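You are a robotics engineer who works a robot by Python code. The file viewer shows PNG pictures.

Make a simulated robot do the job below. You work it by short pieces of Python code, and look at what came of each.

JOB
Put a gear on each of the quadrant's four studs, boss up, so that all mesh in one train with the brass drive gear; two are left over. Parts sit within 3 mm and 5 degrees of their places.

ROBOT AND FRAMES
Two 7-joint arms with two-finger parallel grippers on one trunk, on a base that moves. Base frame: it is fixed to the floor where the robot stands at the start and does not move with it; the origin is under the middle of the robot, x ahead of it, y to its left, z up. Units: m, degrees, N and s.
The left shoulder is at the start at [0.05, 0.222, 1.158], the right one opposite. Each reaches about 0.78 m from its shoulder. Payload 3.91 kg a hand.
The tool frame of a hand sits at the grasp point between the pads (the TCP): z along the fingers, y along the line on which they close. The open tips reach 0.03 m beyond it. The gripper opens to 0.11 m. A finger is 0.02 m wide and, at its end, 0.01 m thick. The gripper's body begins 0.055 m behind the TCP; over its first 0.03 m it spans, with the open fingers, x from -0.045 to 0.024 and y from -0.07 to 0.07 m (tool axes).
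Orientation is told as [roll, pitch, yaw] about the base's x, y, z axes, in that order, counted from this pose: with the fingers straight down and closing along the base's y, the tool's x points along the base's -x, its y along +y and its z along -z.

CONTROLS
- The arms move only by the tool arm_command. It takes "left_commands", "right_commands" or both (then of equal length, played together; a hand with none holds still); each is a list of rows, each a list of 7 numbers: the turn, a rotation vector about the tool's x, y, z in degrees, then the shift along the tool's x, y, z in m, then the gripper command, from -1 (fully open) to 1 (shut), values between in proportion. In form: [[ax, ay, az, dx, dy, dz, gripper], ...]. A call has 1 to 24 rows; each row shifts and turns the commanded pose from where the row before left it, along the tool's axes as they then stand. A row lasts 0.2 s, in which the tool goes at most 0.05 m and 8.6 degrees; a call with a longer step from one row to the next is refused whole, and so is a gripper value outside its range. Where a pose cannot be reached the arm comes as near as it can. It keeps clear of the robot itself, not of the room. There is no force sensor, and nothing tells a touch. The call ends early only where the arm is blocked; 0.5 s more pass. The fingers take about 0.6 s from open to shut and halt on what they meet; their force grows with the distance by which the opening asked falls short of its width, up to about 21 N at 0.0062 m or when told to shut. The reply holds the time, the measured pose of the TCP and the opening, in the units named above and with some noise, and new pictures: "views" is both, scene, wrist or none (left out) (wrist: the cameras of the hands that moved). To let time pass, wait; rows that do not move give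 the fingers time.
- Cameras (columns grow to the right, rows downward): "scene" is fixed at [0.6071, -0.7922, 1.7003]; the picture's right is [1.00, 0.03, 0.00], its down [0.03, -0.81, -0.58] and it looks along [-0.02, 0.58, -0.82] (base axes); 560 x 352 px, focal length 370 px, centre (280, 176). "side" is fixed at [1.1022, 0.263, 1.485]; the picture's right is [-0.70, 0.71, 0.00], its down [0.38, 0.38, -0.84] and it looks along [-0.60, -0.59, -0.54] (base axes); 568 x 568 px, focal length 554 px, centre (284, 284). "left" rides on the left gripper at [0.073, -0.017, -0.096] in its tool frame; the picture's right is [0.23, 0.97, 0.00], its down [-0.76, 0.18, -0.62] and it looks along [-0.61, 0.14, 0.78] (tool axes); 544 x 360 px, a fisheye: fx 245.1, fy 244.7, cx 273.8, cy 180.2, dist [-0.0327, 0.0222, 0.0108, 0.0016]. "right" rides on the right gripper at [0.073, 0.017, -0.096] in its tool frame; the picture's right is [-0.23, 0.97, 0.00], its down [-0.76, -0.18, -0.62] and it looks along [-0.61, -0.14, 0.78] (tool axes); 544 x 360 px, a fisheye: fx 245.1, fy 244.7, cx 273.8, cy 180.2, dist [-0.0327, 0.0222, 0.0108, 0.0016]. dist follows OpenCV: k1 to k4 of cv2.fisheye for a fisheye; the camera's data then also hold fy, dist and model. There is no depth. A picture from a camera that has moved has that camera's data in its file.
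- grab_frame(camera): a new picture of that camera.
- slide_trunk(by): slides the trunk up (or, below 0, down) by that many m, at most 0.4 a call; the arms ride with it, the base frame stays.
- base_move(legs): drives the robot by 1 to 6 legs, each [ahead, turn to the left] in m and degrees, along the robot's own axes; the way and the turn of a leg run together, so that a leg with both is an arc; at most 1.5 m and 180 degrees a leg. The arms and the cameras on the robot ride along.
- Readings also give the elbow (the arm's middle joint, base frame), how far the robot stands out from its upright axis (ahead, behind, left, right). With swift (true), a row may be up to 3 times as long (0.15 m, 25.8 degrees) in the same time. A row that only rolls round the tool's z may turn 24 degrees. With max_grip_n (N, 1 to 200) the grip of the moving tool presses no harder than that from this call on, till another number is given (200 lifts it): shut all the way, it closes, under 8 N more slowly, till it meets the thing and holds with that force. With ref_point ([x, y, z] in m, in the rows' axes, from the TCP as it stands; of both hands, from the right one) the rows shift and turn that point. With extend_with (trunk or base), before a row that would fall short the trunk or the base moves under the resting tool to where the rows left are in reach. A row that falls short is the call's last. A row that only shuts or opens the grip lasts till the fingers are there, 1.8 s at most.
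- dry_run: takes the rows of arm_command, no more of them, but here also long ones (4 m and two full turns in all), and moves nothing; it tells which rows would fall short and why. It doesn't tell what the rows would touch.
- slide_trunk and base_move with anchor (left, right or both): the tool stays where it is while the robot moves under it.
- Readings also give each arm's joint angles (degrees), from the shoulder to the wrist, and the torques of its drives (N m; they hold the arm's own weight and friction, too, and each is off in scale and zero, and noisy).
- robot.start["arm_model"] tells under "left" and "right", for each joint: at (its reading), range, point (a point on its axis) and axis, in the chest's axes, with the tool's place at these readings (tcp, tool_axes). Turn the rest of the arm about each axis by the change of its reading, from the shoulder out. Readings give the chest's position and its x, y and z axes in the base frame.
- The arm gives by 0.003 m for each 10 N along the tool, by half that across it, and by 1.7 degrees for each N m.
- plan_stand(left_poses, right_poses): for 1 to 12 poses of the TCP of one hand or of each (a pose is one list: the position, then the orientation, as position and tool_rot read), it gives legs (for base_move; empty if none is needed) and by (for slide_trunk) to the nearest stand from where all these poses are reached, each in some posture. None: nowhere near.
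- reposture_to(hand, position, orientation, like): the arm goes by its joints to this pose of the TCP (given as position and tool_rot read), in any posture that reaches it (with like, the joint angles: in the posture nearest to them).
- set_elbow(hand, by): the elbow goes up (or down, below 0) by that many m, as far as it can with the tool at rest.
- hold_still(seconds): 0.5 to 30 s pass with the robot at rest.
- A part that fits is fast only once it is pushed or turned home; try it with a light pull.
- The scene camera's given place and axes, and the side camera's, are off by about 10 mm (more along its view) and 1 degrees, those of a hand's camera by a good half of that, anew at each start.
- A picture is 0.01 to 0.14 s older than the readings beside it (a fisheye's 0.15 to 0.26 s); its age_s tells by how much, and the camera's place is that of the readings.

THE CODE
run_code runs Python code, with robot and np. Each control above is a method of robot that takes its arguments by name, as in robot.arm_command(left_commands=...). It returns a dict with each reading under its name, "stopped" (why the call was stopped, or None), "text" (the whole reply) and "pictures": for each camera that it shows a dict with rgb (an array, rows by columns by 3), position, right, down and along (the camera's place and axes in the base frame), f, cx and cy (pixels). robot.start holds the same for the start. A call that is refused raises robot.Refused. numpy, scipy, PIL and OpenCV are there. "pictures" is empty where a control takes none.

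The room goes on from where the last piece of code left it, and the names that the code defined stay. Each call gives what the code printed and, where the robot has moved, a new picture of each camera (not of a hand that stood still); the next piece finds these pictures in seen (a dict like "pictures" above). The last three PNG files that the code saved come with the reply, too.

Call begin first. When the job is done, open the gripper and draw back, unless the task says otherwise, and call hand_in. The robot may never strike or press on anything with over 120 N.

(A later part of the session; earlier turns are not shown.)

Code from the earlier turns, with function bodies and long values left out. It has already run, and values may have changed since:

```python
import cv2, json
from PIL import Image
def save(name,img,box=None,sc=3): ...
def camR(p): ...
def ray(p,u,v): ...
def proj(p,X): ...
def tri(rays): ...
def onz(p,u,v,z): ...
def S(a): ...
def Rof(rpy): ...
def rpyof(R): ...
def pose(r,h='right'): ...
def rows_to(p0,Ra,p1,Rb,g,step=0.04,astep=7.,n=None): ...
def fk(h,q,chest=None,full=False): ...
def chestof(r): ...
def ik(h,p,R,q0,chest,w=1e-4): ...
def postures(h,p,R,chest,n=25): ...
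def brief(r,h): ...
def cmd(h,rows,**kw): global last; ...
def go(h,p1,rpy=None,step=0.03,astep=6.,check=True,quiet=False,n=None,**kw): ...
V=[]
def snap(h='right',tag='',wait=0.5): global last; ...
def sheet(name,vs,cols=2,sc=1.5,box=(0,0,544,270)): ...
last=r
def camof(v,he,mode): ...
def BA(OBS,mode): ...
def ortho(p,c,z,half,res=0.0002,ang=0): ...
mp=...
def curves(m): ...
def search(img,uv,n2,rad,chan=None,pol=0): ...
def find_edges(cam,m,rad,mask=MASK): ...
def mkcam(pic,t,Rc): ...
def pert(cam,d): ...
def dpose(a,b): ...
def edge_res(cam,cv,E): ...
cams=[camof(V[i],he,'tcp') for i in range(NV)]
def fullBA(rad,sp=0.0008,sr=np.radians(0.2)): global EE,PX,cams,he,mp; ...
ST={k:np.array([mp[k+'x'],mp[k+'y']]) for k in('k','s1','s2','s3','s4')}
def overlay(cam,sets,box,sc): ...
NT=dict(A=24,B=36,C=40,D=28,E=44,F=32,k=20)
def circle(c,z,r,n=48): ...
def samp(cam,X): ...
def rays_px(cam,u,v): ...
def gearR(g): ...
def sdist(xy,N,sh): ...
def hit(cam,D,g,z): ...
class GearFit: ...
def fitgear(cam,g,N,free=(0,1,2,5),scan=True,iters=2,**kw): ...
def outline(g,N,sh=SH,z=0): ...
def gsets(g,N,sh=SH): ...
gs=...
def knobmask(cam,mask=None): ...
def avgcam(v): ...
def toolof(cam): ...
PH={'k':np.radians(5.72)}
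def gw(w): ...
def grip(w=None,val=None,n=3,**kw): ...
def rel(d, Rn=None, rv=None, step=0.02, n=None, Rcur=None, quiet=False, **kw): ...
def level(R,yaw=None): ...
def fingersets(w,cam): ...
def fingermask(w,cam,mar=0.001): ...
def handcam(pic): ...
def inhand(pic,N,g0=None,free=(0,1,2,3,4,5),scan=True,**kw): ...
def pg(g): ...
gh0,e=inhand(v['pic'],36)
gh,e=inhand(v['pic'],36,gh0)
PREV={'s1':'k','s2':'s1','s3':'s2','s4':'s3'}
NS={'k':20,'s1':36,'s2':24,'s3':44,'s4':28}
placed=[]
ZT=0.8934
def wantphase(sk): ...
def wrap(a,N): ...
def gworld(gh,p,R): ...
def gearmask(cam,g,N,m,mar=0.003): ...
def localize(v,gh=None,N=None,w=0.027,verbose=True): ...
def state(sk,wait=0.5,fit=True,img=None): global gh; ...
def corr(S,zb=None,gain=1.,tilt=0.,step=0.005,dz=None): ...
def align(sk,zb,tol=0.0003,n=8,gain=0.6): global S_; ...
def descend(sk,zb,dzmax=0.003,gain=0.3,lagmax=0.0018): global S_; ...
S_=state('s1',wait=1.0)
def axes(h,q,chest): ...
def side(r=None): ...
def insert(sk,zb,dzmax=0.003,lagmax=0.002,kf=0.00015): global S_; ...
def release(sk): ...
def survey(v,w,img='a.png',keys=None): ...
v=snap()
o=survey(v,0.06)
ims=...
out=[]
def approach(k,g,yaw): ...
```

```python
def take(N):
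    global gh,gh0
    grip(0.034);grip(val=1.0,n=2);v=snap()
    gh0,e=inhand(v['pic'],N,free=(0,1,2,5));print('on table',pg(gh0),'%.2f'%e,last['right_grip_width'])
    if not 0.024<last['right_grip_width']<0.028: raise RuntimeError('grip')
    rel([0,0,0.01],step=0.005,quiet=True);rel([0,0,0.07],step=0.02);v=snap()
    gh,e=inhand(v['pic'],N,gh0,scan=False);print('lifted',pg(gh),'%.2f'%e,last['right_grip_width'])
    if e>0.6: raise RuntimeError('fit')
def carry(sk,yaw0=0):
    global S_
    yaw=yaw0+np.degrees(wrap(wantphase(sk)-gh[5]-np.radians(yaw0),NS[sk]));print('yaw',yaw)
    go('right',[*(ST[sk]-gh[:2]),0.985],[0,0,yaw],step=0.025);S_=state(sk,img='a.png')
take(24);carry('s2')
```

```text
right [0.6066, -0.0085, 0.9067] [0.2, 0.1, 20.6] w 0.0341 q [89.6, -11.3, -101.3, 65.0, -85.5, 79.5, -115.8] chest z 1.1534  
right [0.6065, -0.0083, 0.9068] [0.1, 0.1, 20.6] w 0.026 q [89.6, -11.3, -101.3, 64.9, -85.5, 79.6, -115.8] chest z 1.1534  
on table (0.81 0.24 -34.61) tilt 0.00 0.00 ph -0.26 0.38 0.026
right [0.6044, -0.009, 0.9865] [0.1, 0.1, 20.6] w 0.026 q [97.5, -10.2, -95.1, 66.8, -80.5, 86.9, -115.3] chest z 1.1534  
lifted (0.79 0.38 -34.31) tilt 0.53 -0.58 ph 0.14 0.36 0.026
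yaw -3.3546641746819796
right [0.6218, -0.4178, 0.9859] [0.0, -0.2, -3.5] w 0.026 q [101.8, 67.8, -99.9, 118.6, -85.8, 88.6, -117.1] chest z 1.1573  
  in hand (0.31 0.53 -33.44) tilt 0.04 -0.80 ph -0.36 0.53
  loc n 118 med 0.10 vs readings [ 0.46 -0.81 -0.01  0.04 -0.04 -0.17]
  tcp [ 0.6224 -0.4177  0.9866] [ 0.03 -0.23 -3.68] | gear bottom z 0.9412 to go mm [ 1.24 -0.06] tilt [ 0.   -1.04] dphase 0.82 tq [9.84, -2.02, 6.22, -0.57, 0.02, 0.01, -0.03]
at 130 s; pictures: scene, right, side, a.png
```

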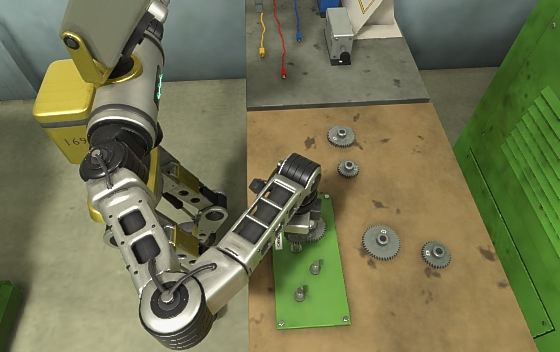

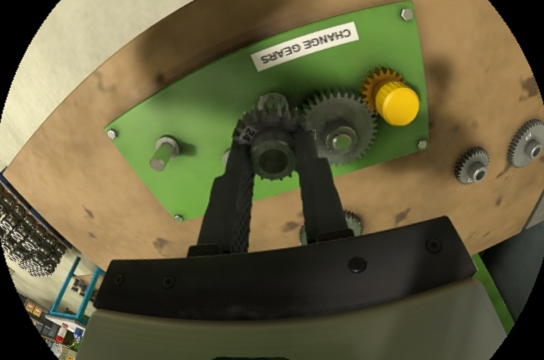

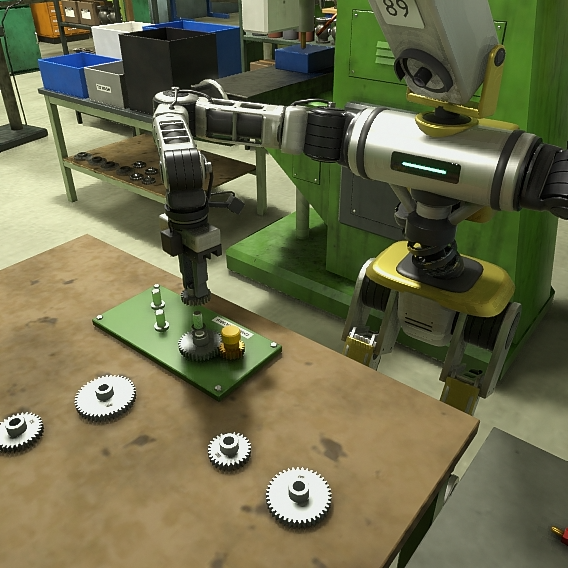

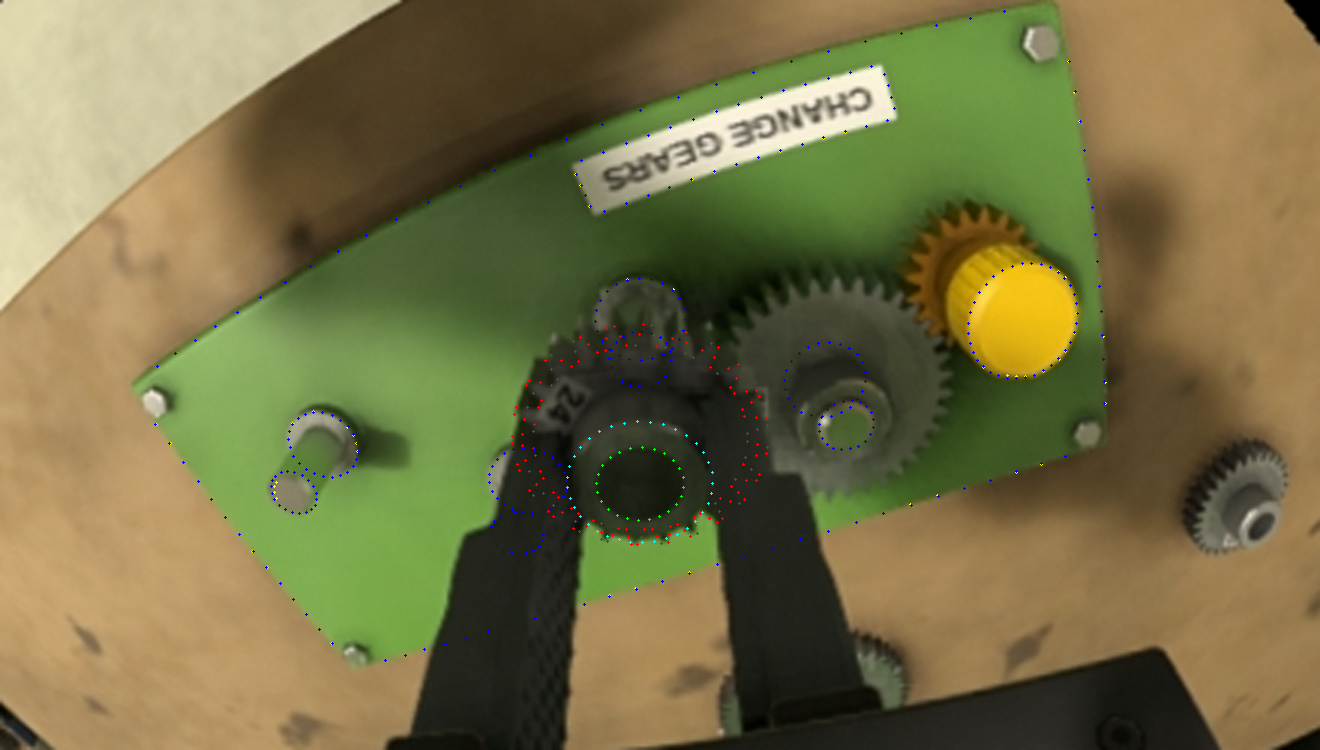

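```python
for v in V[-3:]:
    c=handcam(v['pic'])
    for z in(-0.0338,):
        g,e=fitgear(c,[0.0005,0.0004,z,0,0,0],24,free=(0,1,5),mask=fingermask(0.027,c),scan=False);print(pg(g),'%.2f'%e)
        g,e=fitgear(c,[0.0005,0.0004,z,0,0,0],24,free=(0,1,2,5),mask=fingermask(0.027,c),scan=False);print('   ',pg(g),'%.2f'%e)
BIAS=np.array([0.0003,0.0])
def state(sk,wait=0.5,fit=True,img=None):
    # fit=False keeps the pose in the hand, but still reports the fresh fit
    global gh
    N=NS[sk];v=snap(tag=sk,wait=wait)
    g1,e=inhand(v['pic'],N,gh,scan=False)
    if fit: gh=g1
    cam=localize(v,gh,N,verbose=False);p,R=toolof(cam);g=gworld(gh,p,R)
    bot=g[:3]+gearR(g)@np.array([0,0,-0.012]);err=ST[sk]+BIAS-bot[:2];dph=wrap(wantphase(sk)-g[5],N)
    print('  bottom z %.4f'%bot[2],'to go',(err*1000).round(2),'tilt',np.degrees(g[3:5]).round(2),'dph %.2f'%np.degrees(dph),'side',side().round(1),'tq',last['right_joint torques'][:3],'| hand',pg(g1),'%.2f'%e,'w',last['right_grip_width'],'n',sum(len(e[1]) for e in v['E']))
    if img: Image.fromarray(overlay(cam,gsets(g,N)+[(X,(0,0,255)) for X,_ in curves(mp).values()],np.array([110,20,450,230]),3.5)).save(img)
    return dict(v=v,cam=cam,p=p,R=R,g=g,bot=bot,err=err,dph=dph,g1=g1)
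```

```text
(0.35 0.32 -33.80) tilt 0.00 0.00 ph -0.33 0.38
    (0.70 0.24 -34.44) tilt 0.00 0.00 ph -0.33 0.38
(0.43 0.36 -33.80) tilt 0.00 0.00 ph -0.21 0.38
    (0.86 0.24 -34.63) tilt 0.00 0.00 ph -0.26 0.37
(0.40 0.49 -33.80) tilt 0.00 0.00 ph -0.22 0.53
    (0.47 0.46 -33.93) tilt 0.00 0.00 ph -0.26 0.52
at 130 s; pictures: none, as the robot has not moved
```

```python
gh=np.array([0.0005,0.0004,-0.0340,0,0,np.radians(-0.25)])
def lower_align(sk):
    global S_
    S_=state(sk,fit=False)
    for zb,gain in[(0.928,0.8),(0.920,0.6),(0.916,0.5),(0.9135,0.5)]:
        corr(S_,zb,gain=gain);S_=state(sk,fit=False)
    for i in range(8):
        if np.linalg.norm(S_['err'])<0.00038 and abs(S_['bot'][2]-0.9122)<0.0012: break
        corr(S_,dz=(0.912-S_['bot'][2])*0.6,gain=0.5);S_=state(sk,fit=False,img='a.png')
lower_align('s2')
```

```text
bottom z 0.9407 to go [ 1.45 -0.26] tilt [ 0.03 -0.24] dph 0.67 side [-0. -0.] tq [9.62, -1.71, 6.26] | hand (0.45 0.44 -33.68) tilt -0.09 -0.74 ph -0.33 0.51 w 0.026 n 118
  bottom z 0.9270 to go [-1.25 -0.38] tilt [ 0.04 -0.25] dph 0.17 side [-0. -0.] tq [10.16, -0.85, 6.28] | hand (0.41 0.55 -33.48) tilt 0.05 -0.89 ph -0.32 0.51 w 0.026 n 113
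  bottom z 0.9197 to go [-0.86 -0.42] tilt [ 0.03 -0.31] dph 0.16 side [-0.  0.] tq [9.88, -0.99, 6.26] | hand (0.25 0.65 -33.21) tilt 0.38 -0.75 ph -0.29 0.56 w 0.026 n 109
  bottom z 0.9161 to go [ 0.21 -0.29] tilt [ 0.02 -0.31] dph 0.21 side [-0.  -0.1] tq [10.0, -1.15, 6.32] | hand (0.28 0.61 -33.31) tilt 0.27 -0.73 ph -0.38 0.53 w 0.026 n 109
  bottom z 0.9132 to go [-0.56 -0.23] tilt [ 0.03 -0.26] dph -0.31 side [ 0.  -0.1] tq [9.84, -0.7, 6.26] | hand (0.28 0.66 -33.29) tilt 0.37 -0.83 ph -0.16 0.55 w 0.026 n 108
  bottom z 0.9133 to go [-0.57 -0.15] tilt [ 0.03 -0.29] dph -0.28 side [-0.1 -0. ] tq [9.82, -1.05, 6.31] | hand (0.25 0.67 -33.19) tilt 0.50 -0.84 ph -0.23 0.57 w 0.026 n 109
  bottom z 0.9124 to go [ 0.33 -0.08] tilt [ 0.05 -0.29] dph 0.19 side [ 0.1 -0. ] tq [9.65, -1.07, 6.2] | hand (0.28 0.65 -33.29) tilt 0.47 -0.78 ph -0.21 0.55 w 0.026 n 109
at 137 s; pictures: scene, right, side, a.png
```

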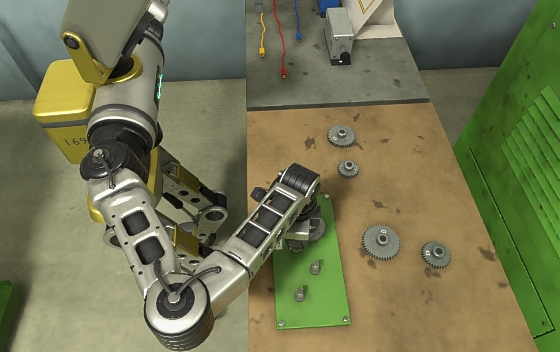

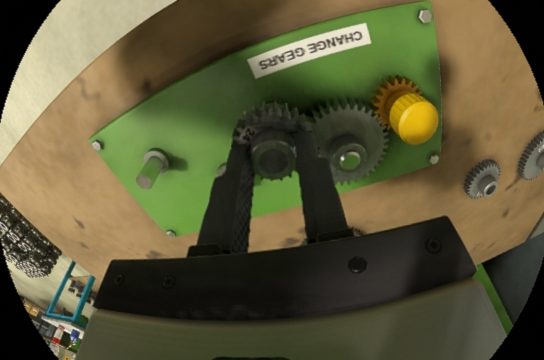

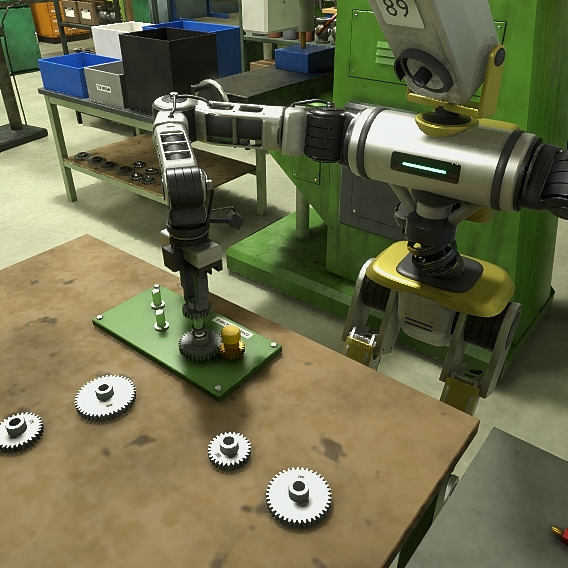

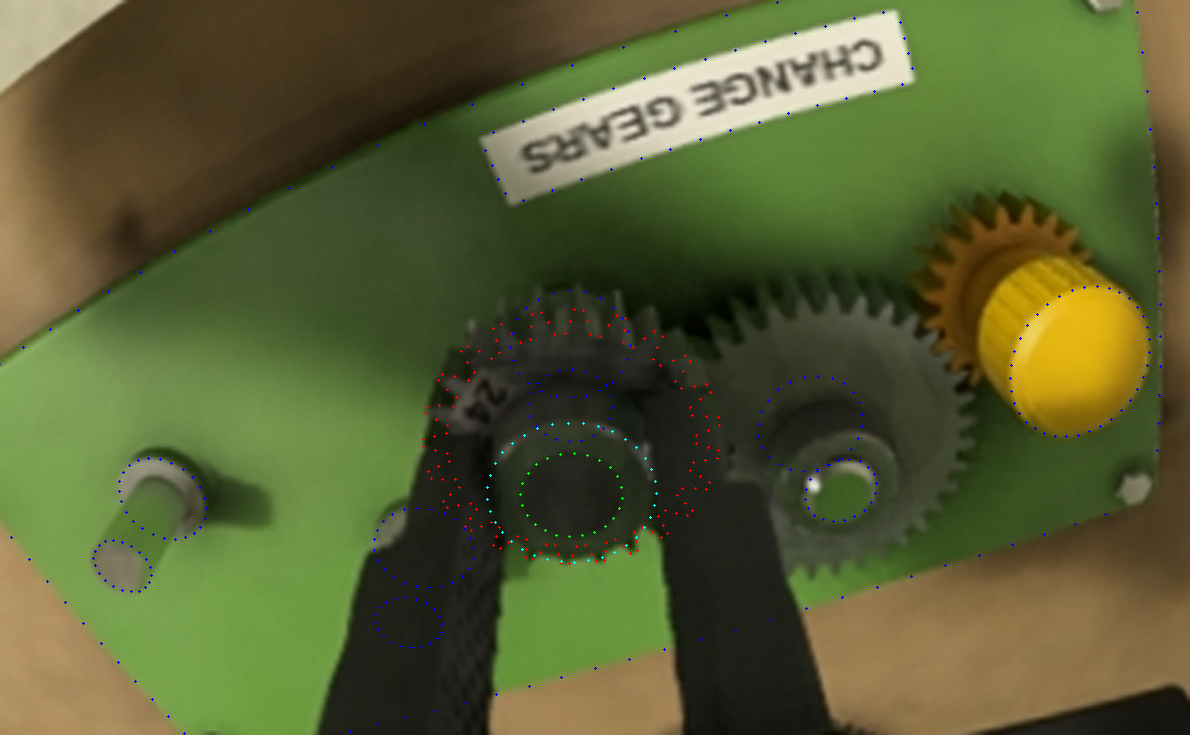

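```python
def insert(sk,zb,dzmax=0.002,lagmax=0.002,kf=0.00015,kv=0.0,fit=False):
    global S_
    lag=0
    while S_['bot'][2]>zb+0.0007:
        dz=max(-dzmax,zb-S_['bot'][2]);z0=S_['bot'][2];F=side()
        d=np.clip(F*kf,-0.0005,0.0005)+kv*S_['err']
        a=np.degrees(S_['dph']);a=a*0.7 if abs(a)>0.45 else 0
        rel([*d,dz],rv=[0,0,a],Rcur=S_['R'],quiet=True,step=0.001);S_=state(sk,fit=fit,img='a.png');lag+=S_['bot'][2]-z0-dz
        print('lag mm %.2f'%(lag*1000));g1=S_['g1']
        if lag>lagmax or np.degrees(np.linalg.norm(g1[3:5]))>2.8 or abs(np.degrees(g1[5]-gh[5]))>1.2 or g1[2]-gh[2]>0.002 or np.linalg.norm(side())>7: print('HALT');return False
    return True
insert('s2',0.906,kv=0.3) and insert('s2',0.897,dzmax=0.003)
```

```text
bottom z 0.9107 to go [ 0.23 -0.52] tilt [ 0.04 -0.31] dph 0.20 side [ 0. -0.] tq [9.8, -0.76, 6.25] | hand (0.28 0.70 -33.24) tilt 0.58 -0.86 ph -0.18 0.57 w 0.026 n 108
lag mm 0.29
  bottom z 0.9087 to go [1.05 0.66] tilt [ 0.03 -0.33] dph 0.19 side [0. 0.] tq [9.67, -1.38, 6.18] | hand (0.10 0.59 -33.05) tilt 0.21 -0.15 ph -0.40 0.58 w 0.026 n 106
lag mm 0.36
  bottom z 0.9057 to go [0.47 0.54] tilt [ 0.02 -0.33] dph 0.18 side [0.2 0.1] tq [9.94, -1.04, 6.27] | hand (0.33 0.67 -33.41) tilt 0.18 -1.07 ph 0.03 0.57 w 0.026 n 107
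lag mm -0.66
  bottom z 0.9018 to go [-0.04  0.22] tilt [-0.08 -0.21] dph 0.19 side [-1.4 -1.6] tq [10.34, -1.34, 6.8] | hand (0.25 0.67 -33.21) tilt 0.30 -0.86 ph 0.10 0.53 w 0.026 n 107
lag mm -0.89
  bottom z 0.9000 to go [0.38 0.27] tilt [ 0.02 -0.53] dph 0.17 side [ 2.4 -0.4] tq [8.89, -0.61, 5.5] | hand (0.36 0.65 -33.43) tilt 0.20 -0.89 ph 0.06 0.55 w 0.026 n 103
lag mm 0.32
  bottom z 0.8962 to go [0.2  0.09] tilt [ 0.03 -0.33] dph 0.15 side [ 0.  -0.2] tq [9.67, -0.53, 6.24] | hand (0.28 0.65 -33.33) tilt 0.22 -0.69 ph -0.04 0.52 w 0.026 n 101
lag mm -0.46
at 146 s; pictures: scene, right, side, a.png
```

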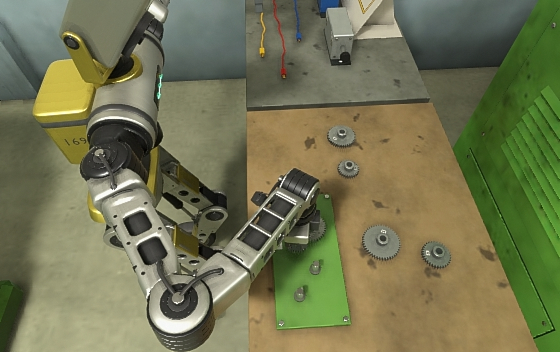

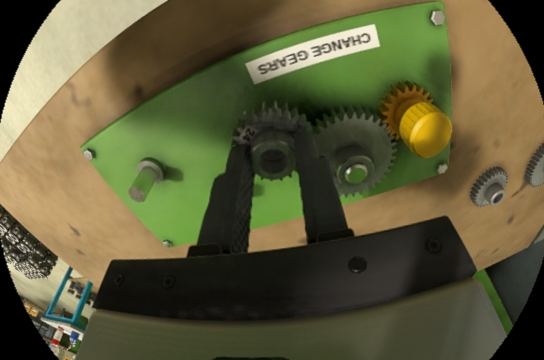

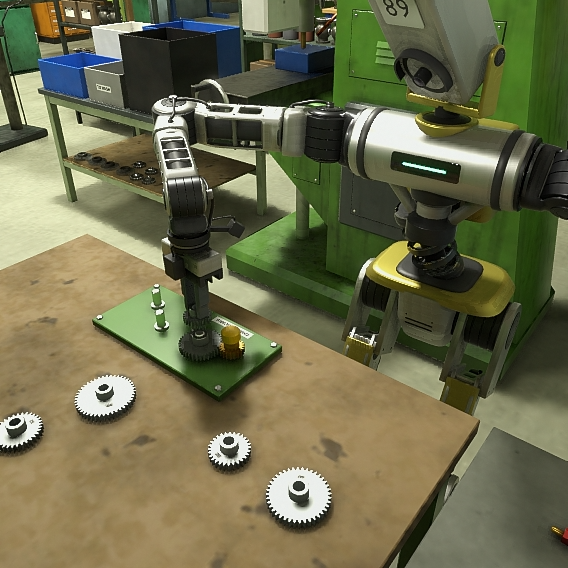

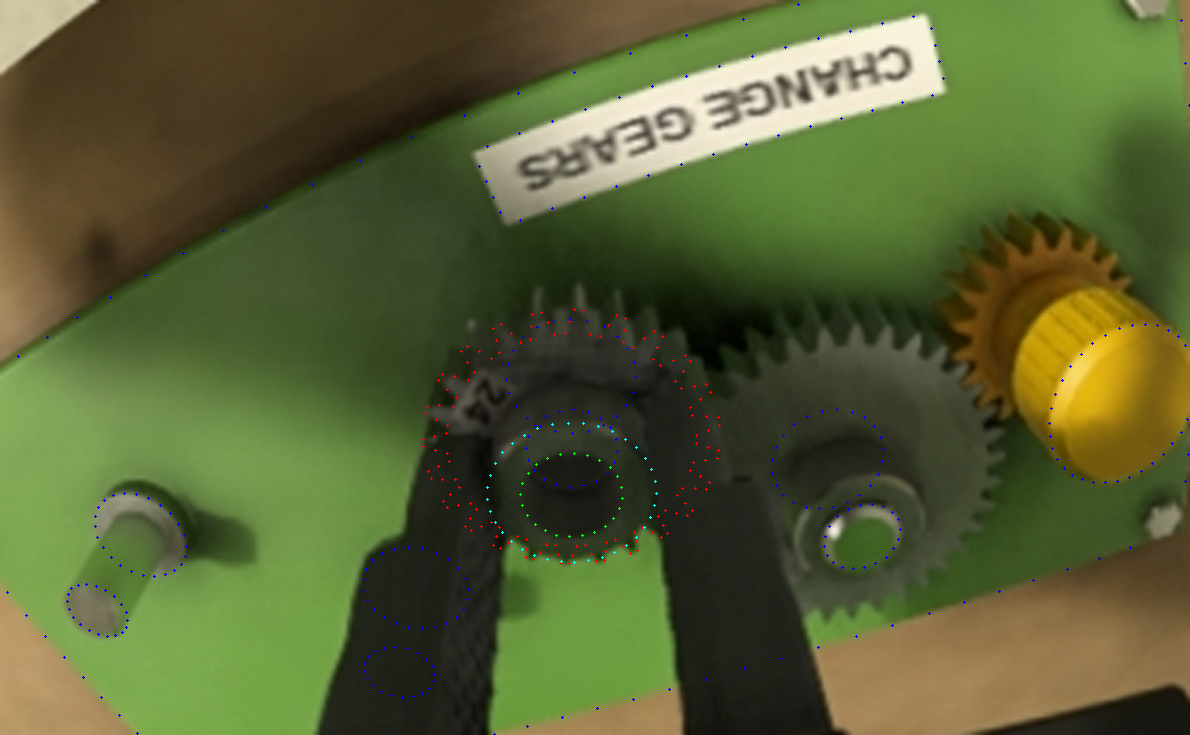

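```python
insert('s2',0.8875,dzmax=0.0025) and insert('s2',0.877,dzmax=0.0025,lagmax=0.0022)
```

```text
bottom z 0.8946 to go [0.11 0.18] tilt [ 0.06 -0.32] dph 0.16 side [ 0. -0.] tq [9.94, -1.24, 6.18] | hand (0.29 0.64 -33.36) tilt 0.14 -0.63 ph 0.00 0.51 w 0.026 n 100
lag mm 0.90
  bottom z 0.8923 to go [-0.12  0.24] tilt [ 0.03 -0.34] dph 0.14 side [-0.1 -0.1] tq [9.99, -0.68, 6.2] | hand (0.24 0.69 -33.22) tilt 0.40 -0.77 ph 0.08 0.51 w 0.026 n 102
lag mm 1.02
  bottom z 0.8893 to go [0.05 0.14] tilt [ 0.02 -0.29] dph 0.15 side [-0.2 -0.7] tq [9.65, -0.75, 6.36] | hand (0.33 0.65 -33.53) tilt 0.38 -0.25 ph 0.04 0.54 w 0.026 n 101
lag mm 0.51
  bottom z 0.8880 to go [0.01 0.08] tilt [ 0.02 -0.31] dph 0.15 side [-0.2 -0.3] tq [9.77, -0.81, 6.28] | hand (0.35 0.67 -33.44) tilt 0.29 -0.75 ph 0.08 0.53 w 0.026 n 101
lag mm 0.97
  bottom z 0.8855 to go [-0.21  0.29] tilt [ 0.03 -0.26] dph 0.14 side [-0.8 -0.1] tq [9.87, -0.17, 6.4] | hand (0.53 0.56 -33.97) tilt 0.86 0.43 ph 0.07 0.55 w 0.026 n 98
lag mm 0.08
  bottom z 0.8837 to go [-0.09  0.13] tilt [-0.11 -0.22] dph 0.18 side [-0.7 -1.8] tq [10.09, -1.49, 6.48] | hand (0.68 0.76 -35.12) tilt -1.10 4.45 ph -0.13 0.58 w 0.026 n 96
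lag mm 0.73
HALT
at 153 s; pictures: scene, right, side, a.png
```

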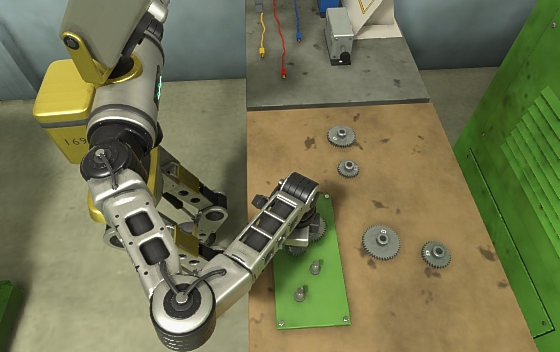

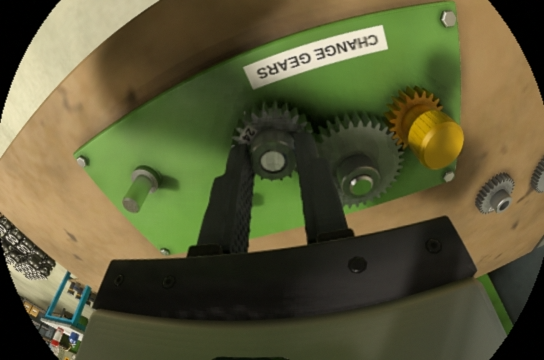

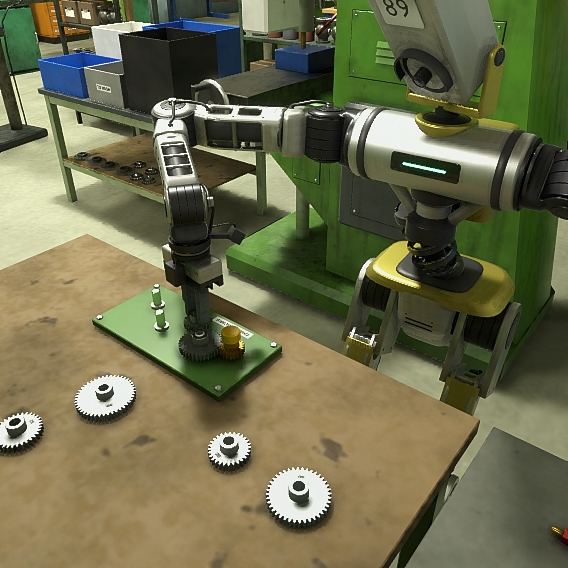

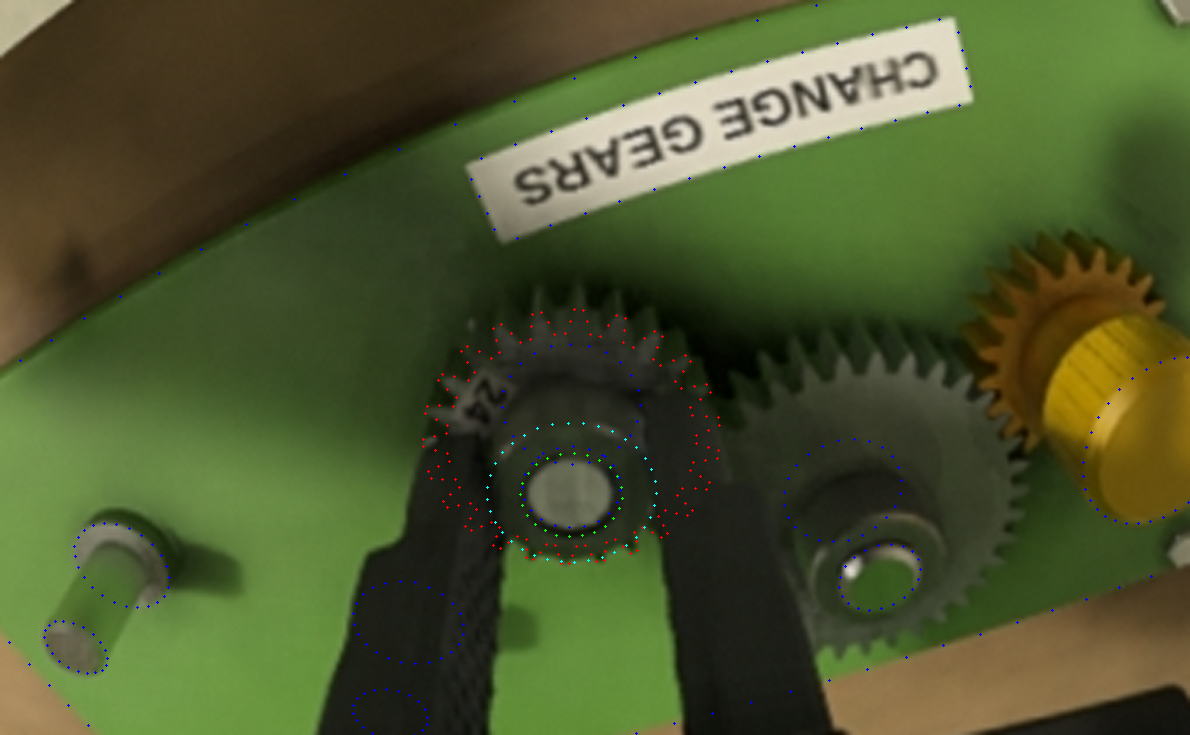

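```python
def seat(sk,n=3):
    global S_
    for i in range(n):
        z0=S_['bot'][2];rel([*np.clip(side()*0.0001,-.0003,.0003),-0.0018],Rcur=S_['R'],quiet=True,step=0.001);S_=state(sk,fit=False,img='a.png')
        if S_['bot'][2]<0.8822 and z0-S_['bot'][2]<0.0008: break
seat('s2')
```

```text
bottom z 0.8809 to go [-0.07  0.11] tilt [-0.13 -0.25] dph 0.22 side [-0.3 -2.3] tq [9.94, -1.82, 6.4] | hand (0.30 0.66 -33.61) tilt 1.16 2.21 ph 0.09 0.51 w 0.026 n 97
  bottom z 0.8803 to go [-0.1  0.1] tilt [-0.02 -0.2 ] dph 0.15 side [-0.2 -0.8] tq [9.01, -0.77, 5.43] | hand (-0.08 0.80 -32.79) tilt 1.06 2.49 ph 0.11 0.49 w 0.026 n 95
at 155 s; pictures: scene, right, side, a.png
```

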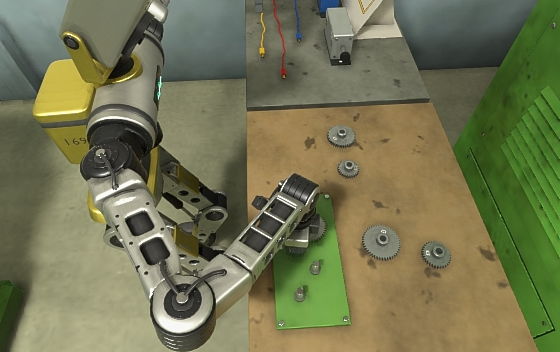

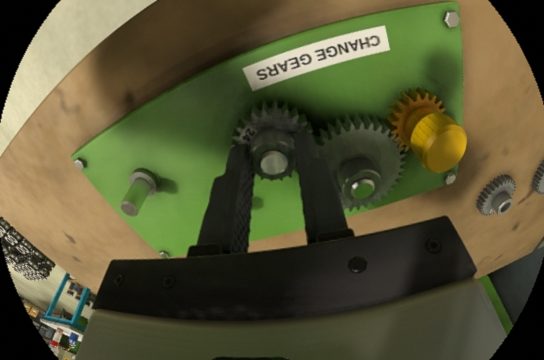

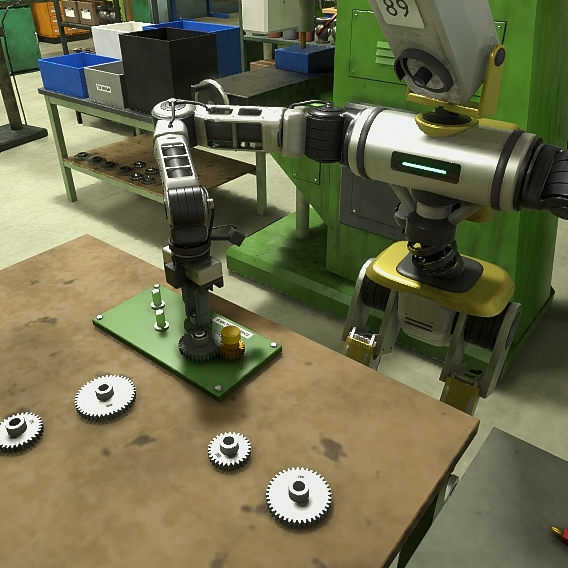

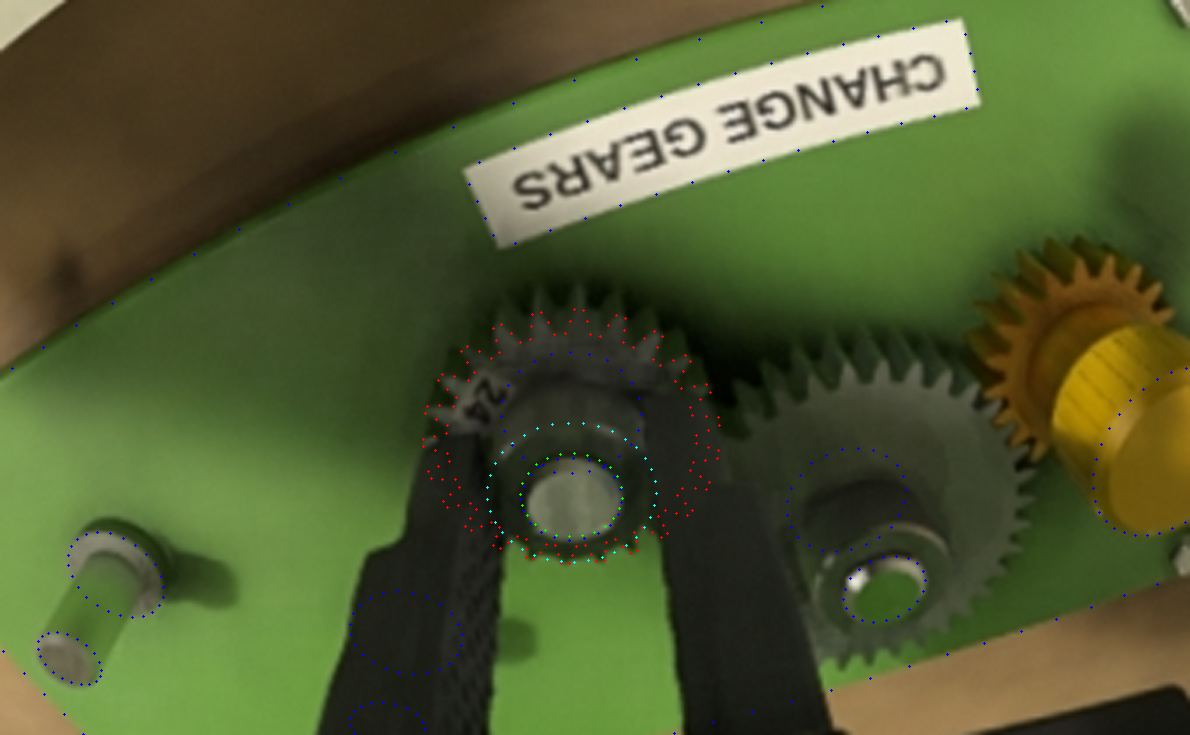

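```python
release('s2');go('right',[0.655,-0.42,0.975],[0,0,0],quiet=True);v=snap();o=survey(v,0.06);PH['s2']=o['s2'][5]
```

```text
right [0.6232, -0.4176, 0.9244] [-0.1, -0.1, -3.2] w 0.0371 q [93.8, 67.0, -103.1, 117.7, -93.3, 80.7, -117.3] chest z 1.1573  
right [0.6222, -0.4177, 0.9755] [-0.1, -0.1, -3.2] w 0.0601 q [98.7, 67.9, -98.6, 118.5, -87.5, 87.9, -117.7] chest z 1.1573  
  loc n 130 med 0.14 vs readings [ 0.37 -0.22 -0.23 -0.04 -0.06 -0.09]
k off mm [0.   0.   0.07] phase 5.87 res 0.36 
s1 off mm [ 0.36  0.33 -1.32] phase 9.84 res 0.27 mesh err 0.01
s2 off mm [ 0.3   0.13 -1.32] phase 11.79 res 0.36 mesh err 0.00
at 160 s; pictures: scene, right, side, a.png
```

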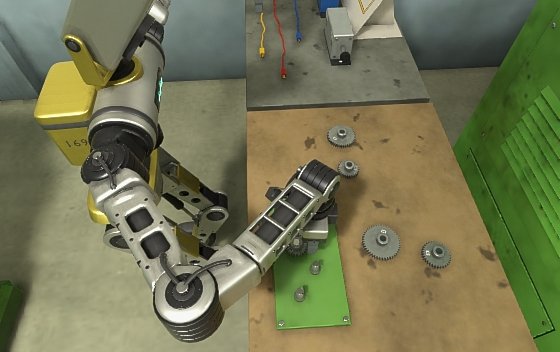

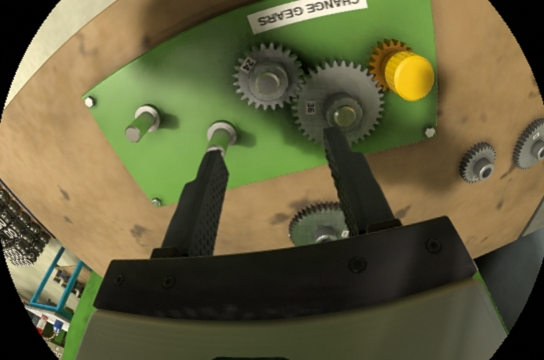

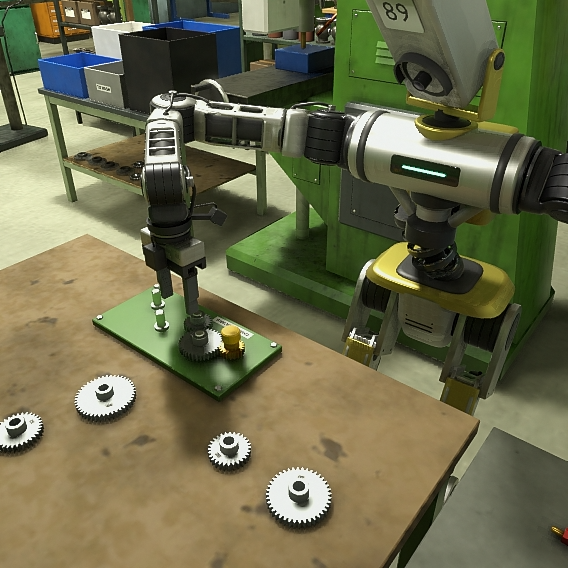

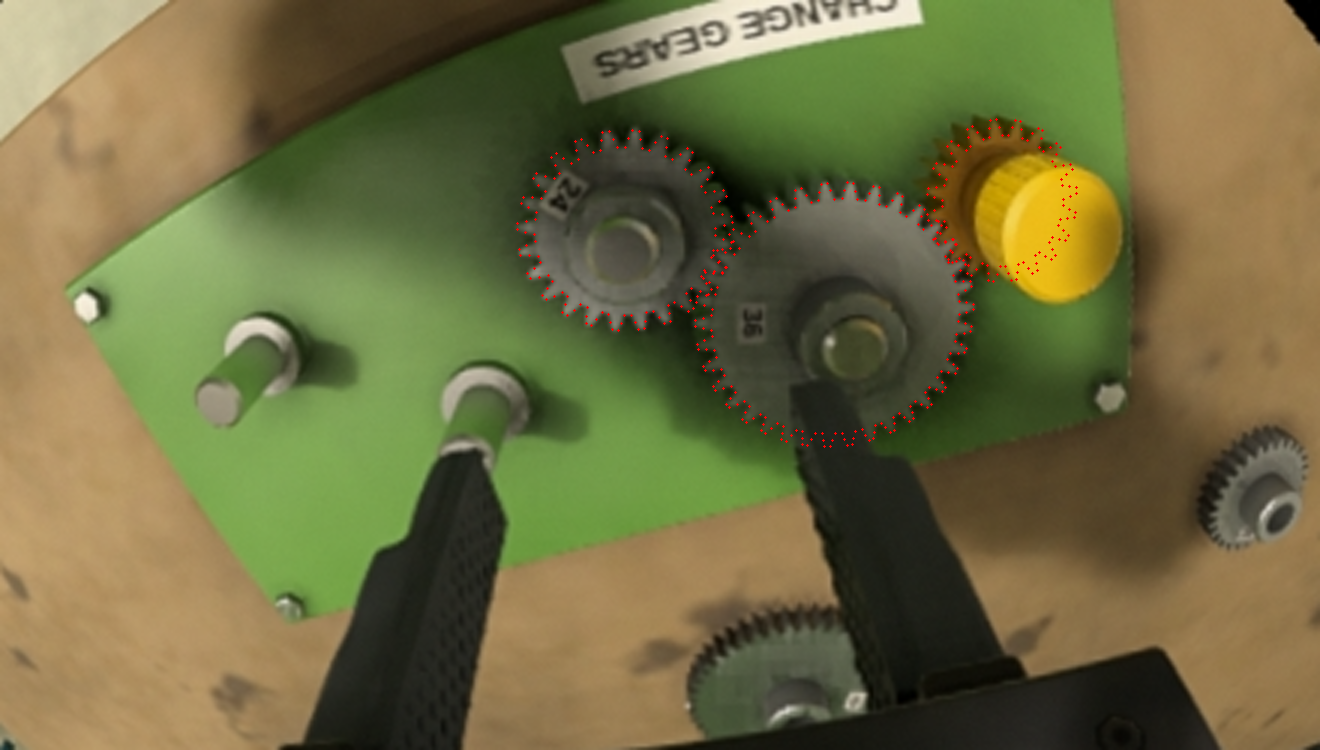

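```python
gE=approach('E',gs[5],-2.4);brief(last,'right')
```

```text
right [0.8299, -0.3922, 0.9784] [0.0, -0.2, -2.5] w 0.0501 q [95.5, 32.9, -98.6, 53.2, -83.1, 88.2, -148.8] chest z 1.152  
gear (831.57 -391.13 872.07) tilt 0.00 0.00 ph -0.98 0.29 tool rpy [-0.05 -0.15 -2.44] in tool [ 1.6  -1.56 55.03]
gear (831.04 -391.09 872.72) tilt 0.00 0.00 ph -0.96 0.29 tool rpy [-0.03  0.32 -2.43] in tool [ 0.58  0.69 45.95]
gear (831.14 -390.38 872.26) tilt 0.00 0.00 ph -1.05 0.31 tool rpy [ 0.14 -0.18 -2.48] in tool [ 0.49  0.74 34.02]
right [0.8313, -0.3916, 0.9062] [0.2, -0.2, -2.5] w 0.0501 q [88.7, 31.4, -102.4, 50.8, -82.5, 79.1, -149.8] chest z 1.1585
at 168 s; pictures: scene, right, side, b.png
```

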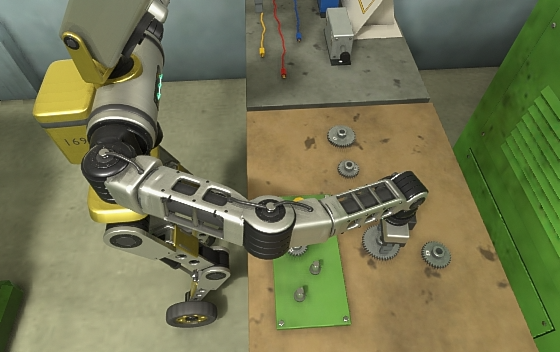

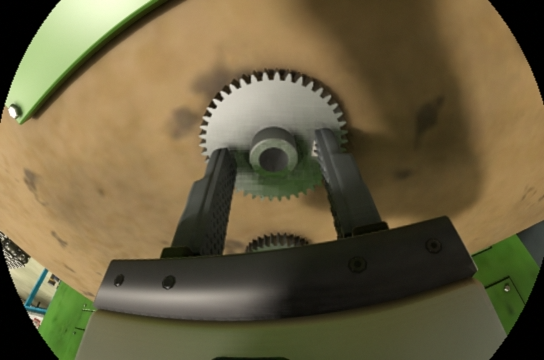

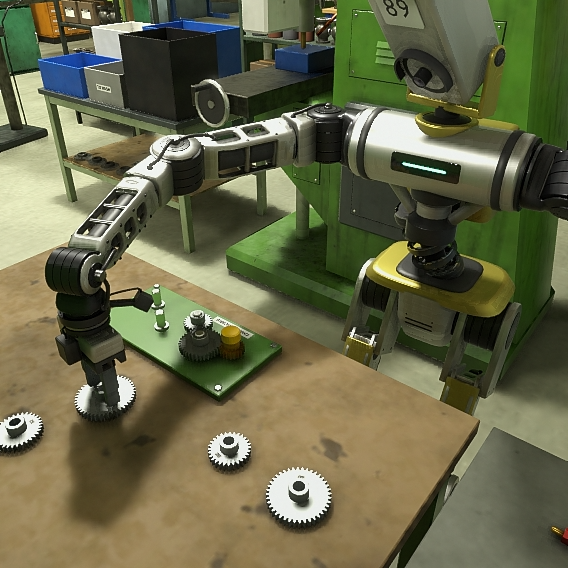

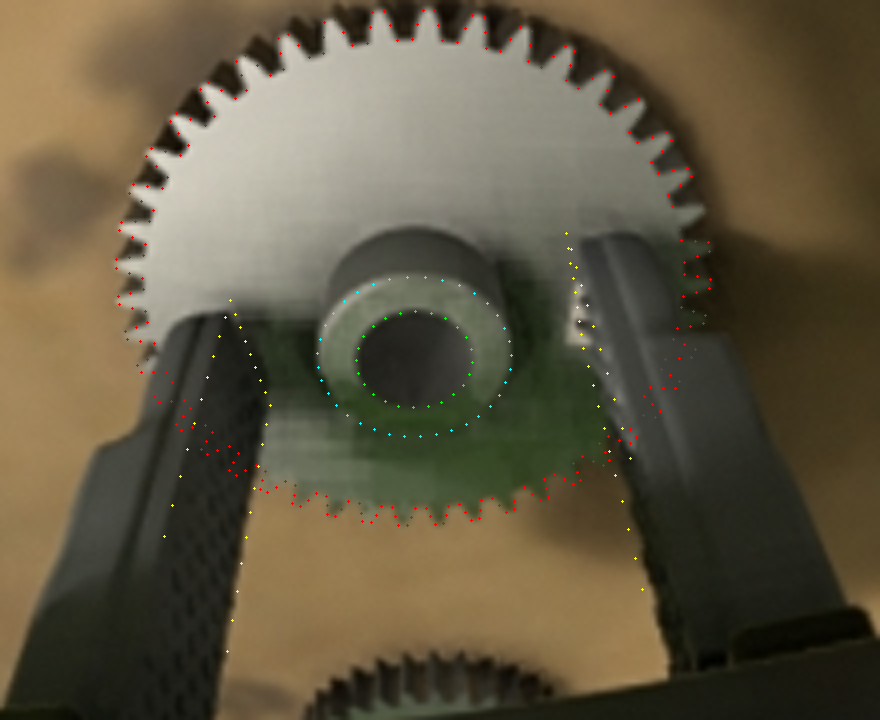

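```python
take(44);ghL=gh.copy();carry('s3')
```

```text
right [0.8313, -0.3916, 0.9062] [0.1, -0.2, -2.5] w 0.0338 q [88.7, 31.4, -102.4, 50.8, -82.5, 79.1, -149.8] chest z 1.1585  
right [0.8313, -0.3914, 0.9062] [-0.1, -0.1, -2.5] w 0.0257 q [88.8, 31.4, -102.4, 50.8, -82.6, 79.1, -149.8] chest z 1.1585  
on table (-0.54 0.46 -33.93) tilt 0.00 0.00 ph 1.51 0.28 0.0258
right [0.8313, -0.3914, 0.9882] [0.0, -0.1, -2.5] w 0.0258 q [96.7, 32.6, -100.4, 52.9, -81.5, 87.8, -149.1] chest z 1.1578  
lifted (-0.41 0.42 -34.01) tilt 0.02 -0.08 ph 1.47 0.33 0.0258
yaw 1.5127423526898172
right [0.6683, -0.4702, 0.9827] [0.2, 0.1, 1.4] w 0.0258 q [100.2, 69.5, -100.2, 105.8, -86.6, 88.5, -136.6] chest z 1.1616  
  bottom z 0.9367 to go [0.33 1.96] tilt [0.15 0.4 ] dph 0.11 side [ 0. -0.] tq [11.63, -2.14, 7.67] | hand (-0.36 0.44 -34.19) tilt -0.05 0.13 ph 1.43 0.37 w 0.0258 n 84
at 175 s; pictures: scene, right, side, a.png
```

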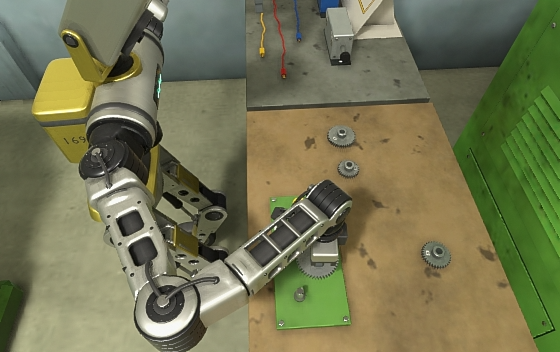

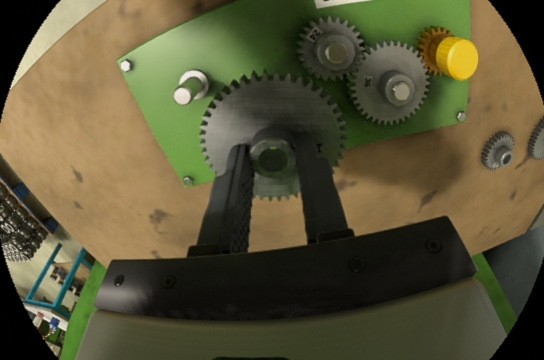

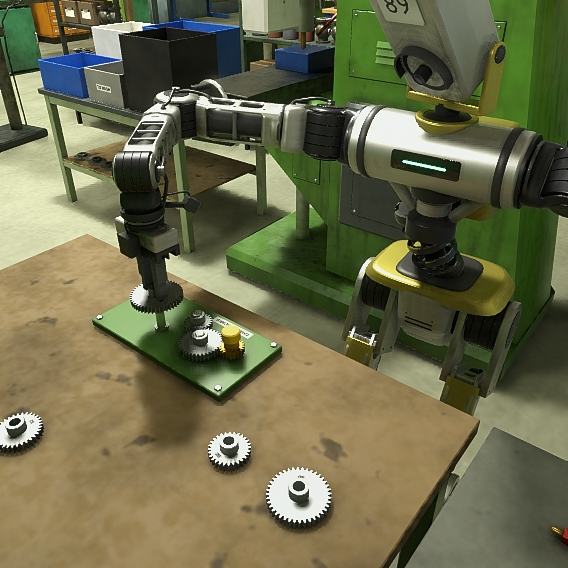

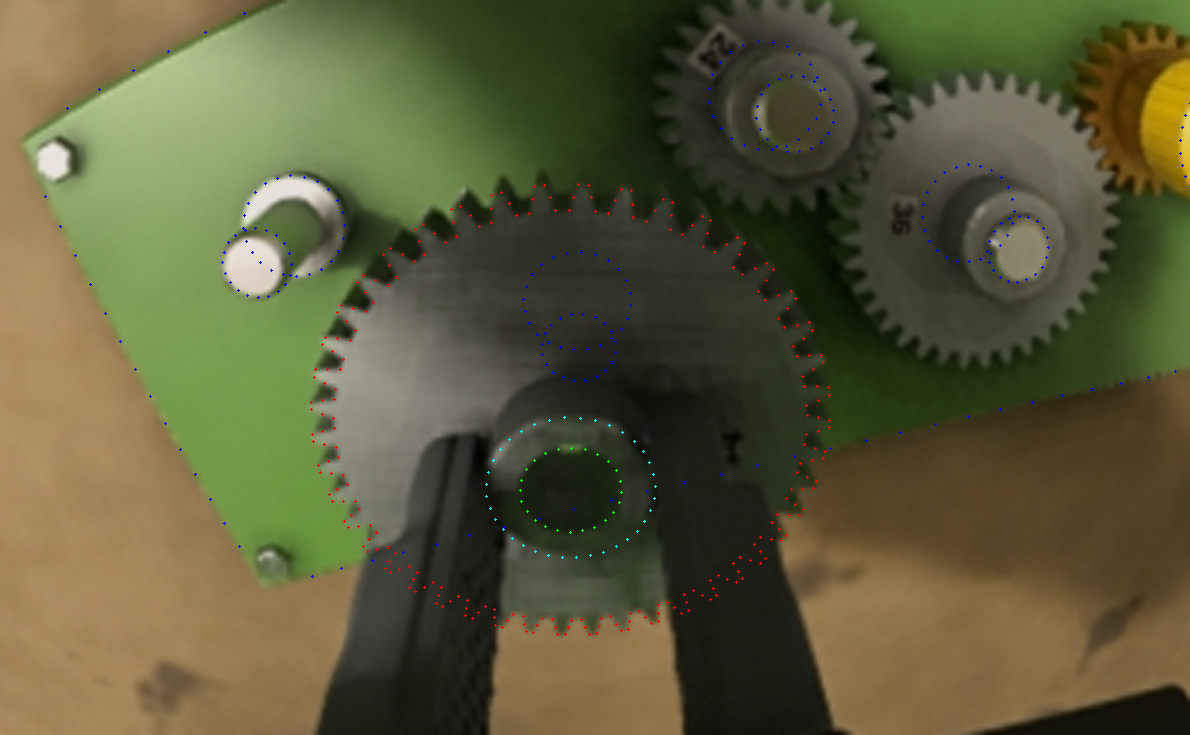

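```python
gh=(gh+ghL+gh0)/3;print(pg(gh));BIAS=np.array([0.0002,0.0])
lower_align('s3')
```

```text
(-0.44 0.44 -34.04) tilt -0.01 0.02 ph 1.47
  bottom z 0.9367 to go [0.13 1.91] tilt [0.23 0.26] dph 0.07 side [0. 0.] tq [11.73, -1.94, 7.67] | hand (-0.36 0.44 -34.19) tilt -0.08 0.11 ph 1.42 0.36 w 0.0258 n 85
  bottom z 0.9281 to go [ 0.52 -0.23] tilt [0.22 0.21] dph 0.08 side [ 0.1 -0. ] tq [11.91, -1.65, 7.75] | hand (-0.37 0.45 -34.23) tilt -0.11 0.05 ph 1.44 0.37 w 0.0258 n 85
  bottom z 0.9206 to go [ 0.02 -0.04] tilt [0.16 0.24] dph 0.07 side [0. 0.] tq [12.05, -1.08, 7.78] | hand (-0.33 0.44 -34.30) tilt -0.10 -0.02 ph 1.43 0.37 w 0.0258 n 84
  bottom z 0.9157 to go [ 1.08 -0.22] tilt [0.2  0.13] dph -0.41 side [ 0.  -0.1] tq [11.76, -1.1, 7.71] | hand (-0.33 0.45 -34.29) tilt -0.10 -0.13 ph 1.44 0.37 w 0.0258 n 85
  bottom z 0.9146 to go [-0.12 -0.11] tilt [0.2  0.15] dph 0.10 side [ 0.1 -0. ] tq [11.98, -1.32, 7.76] | hand (-0.42 0.45 -34.18) tilt -0.14 0.10 ph 1.42 0.35 w 0.0258 n 83
  bottom z 0.9123 to go [0.36 0.15] tilt [0.15 0.17] dph 0.08 side [ 0. -0.] tq [11.52, -1.41, 7.71] | hand (-0.41 0.44 -34.18) tilt -0.14 0.09 ph 1.41 0.35 w 0.0258 n 82
  bottom z 0.9122 to go [-0.12  0.49] tilt [0.13 0.18] dph 0.11 side [ 0. -0.] tq [11.81, -1.35, 7.78] | hand (-0.40 0.45 -34.18) tilt -0.14 0.10 ph 1.41 0.36 w 0.0258 n 82
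  bottom z 0.9110 to go [-0.29 -0.15] tilt [0.21 0.19] dph 0.09 side [0.1 0. ] tq [11.96, -1.1, 7.86] | hand (-0.36 0.46 -34.25) tilt -0.08 -0.05 ph 1.45 0.38 w 0.0258 n 82
at 183 s; pictures: scene, right, side, a.png
```

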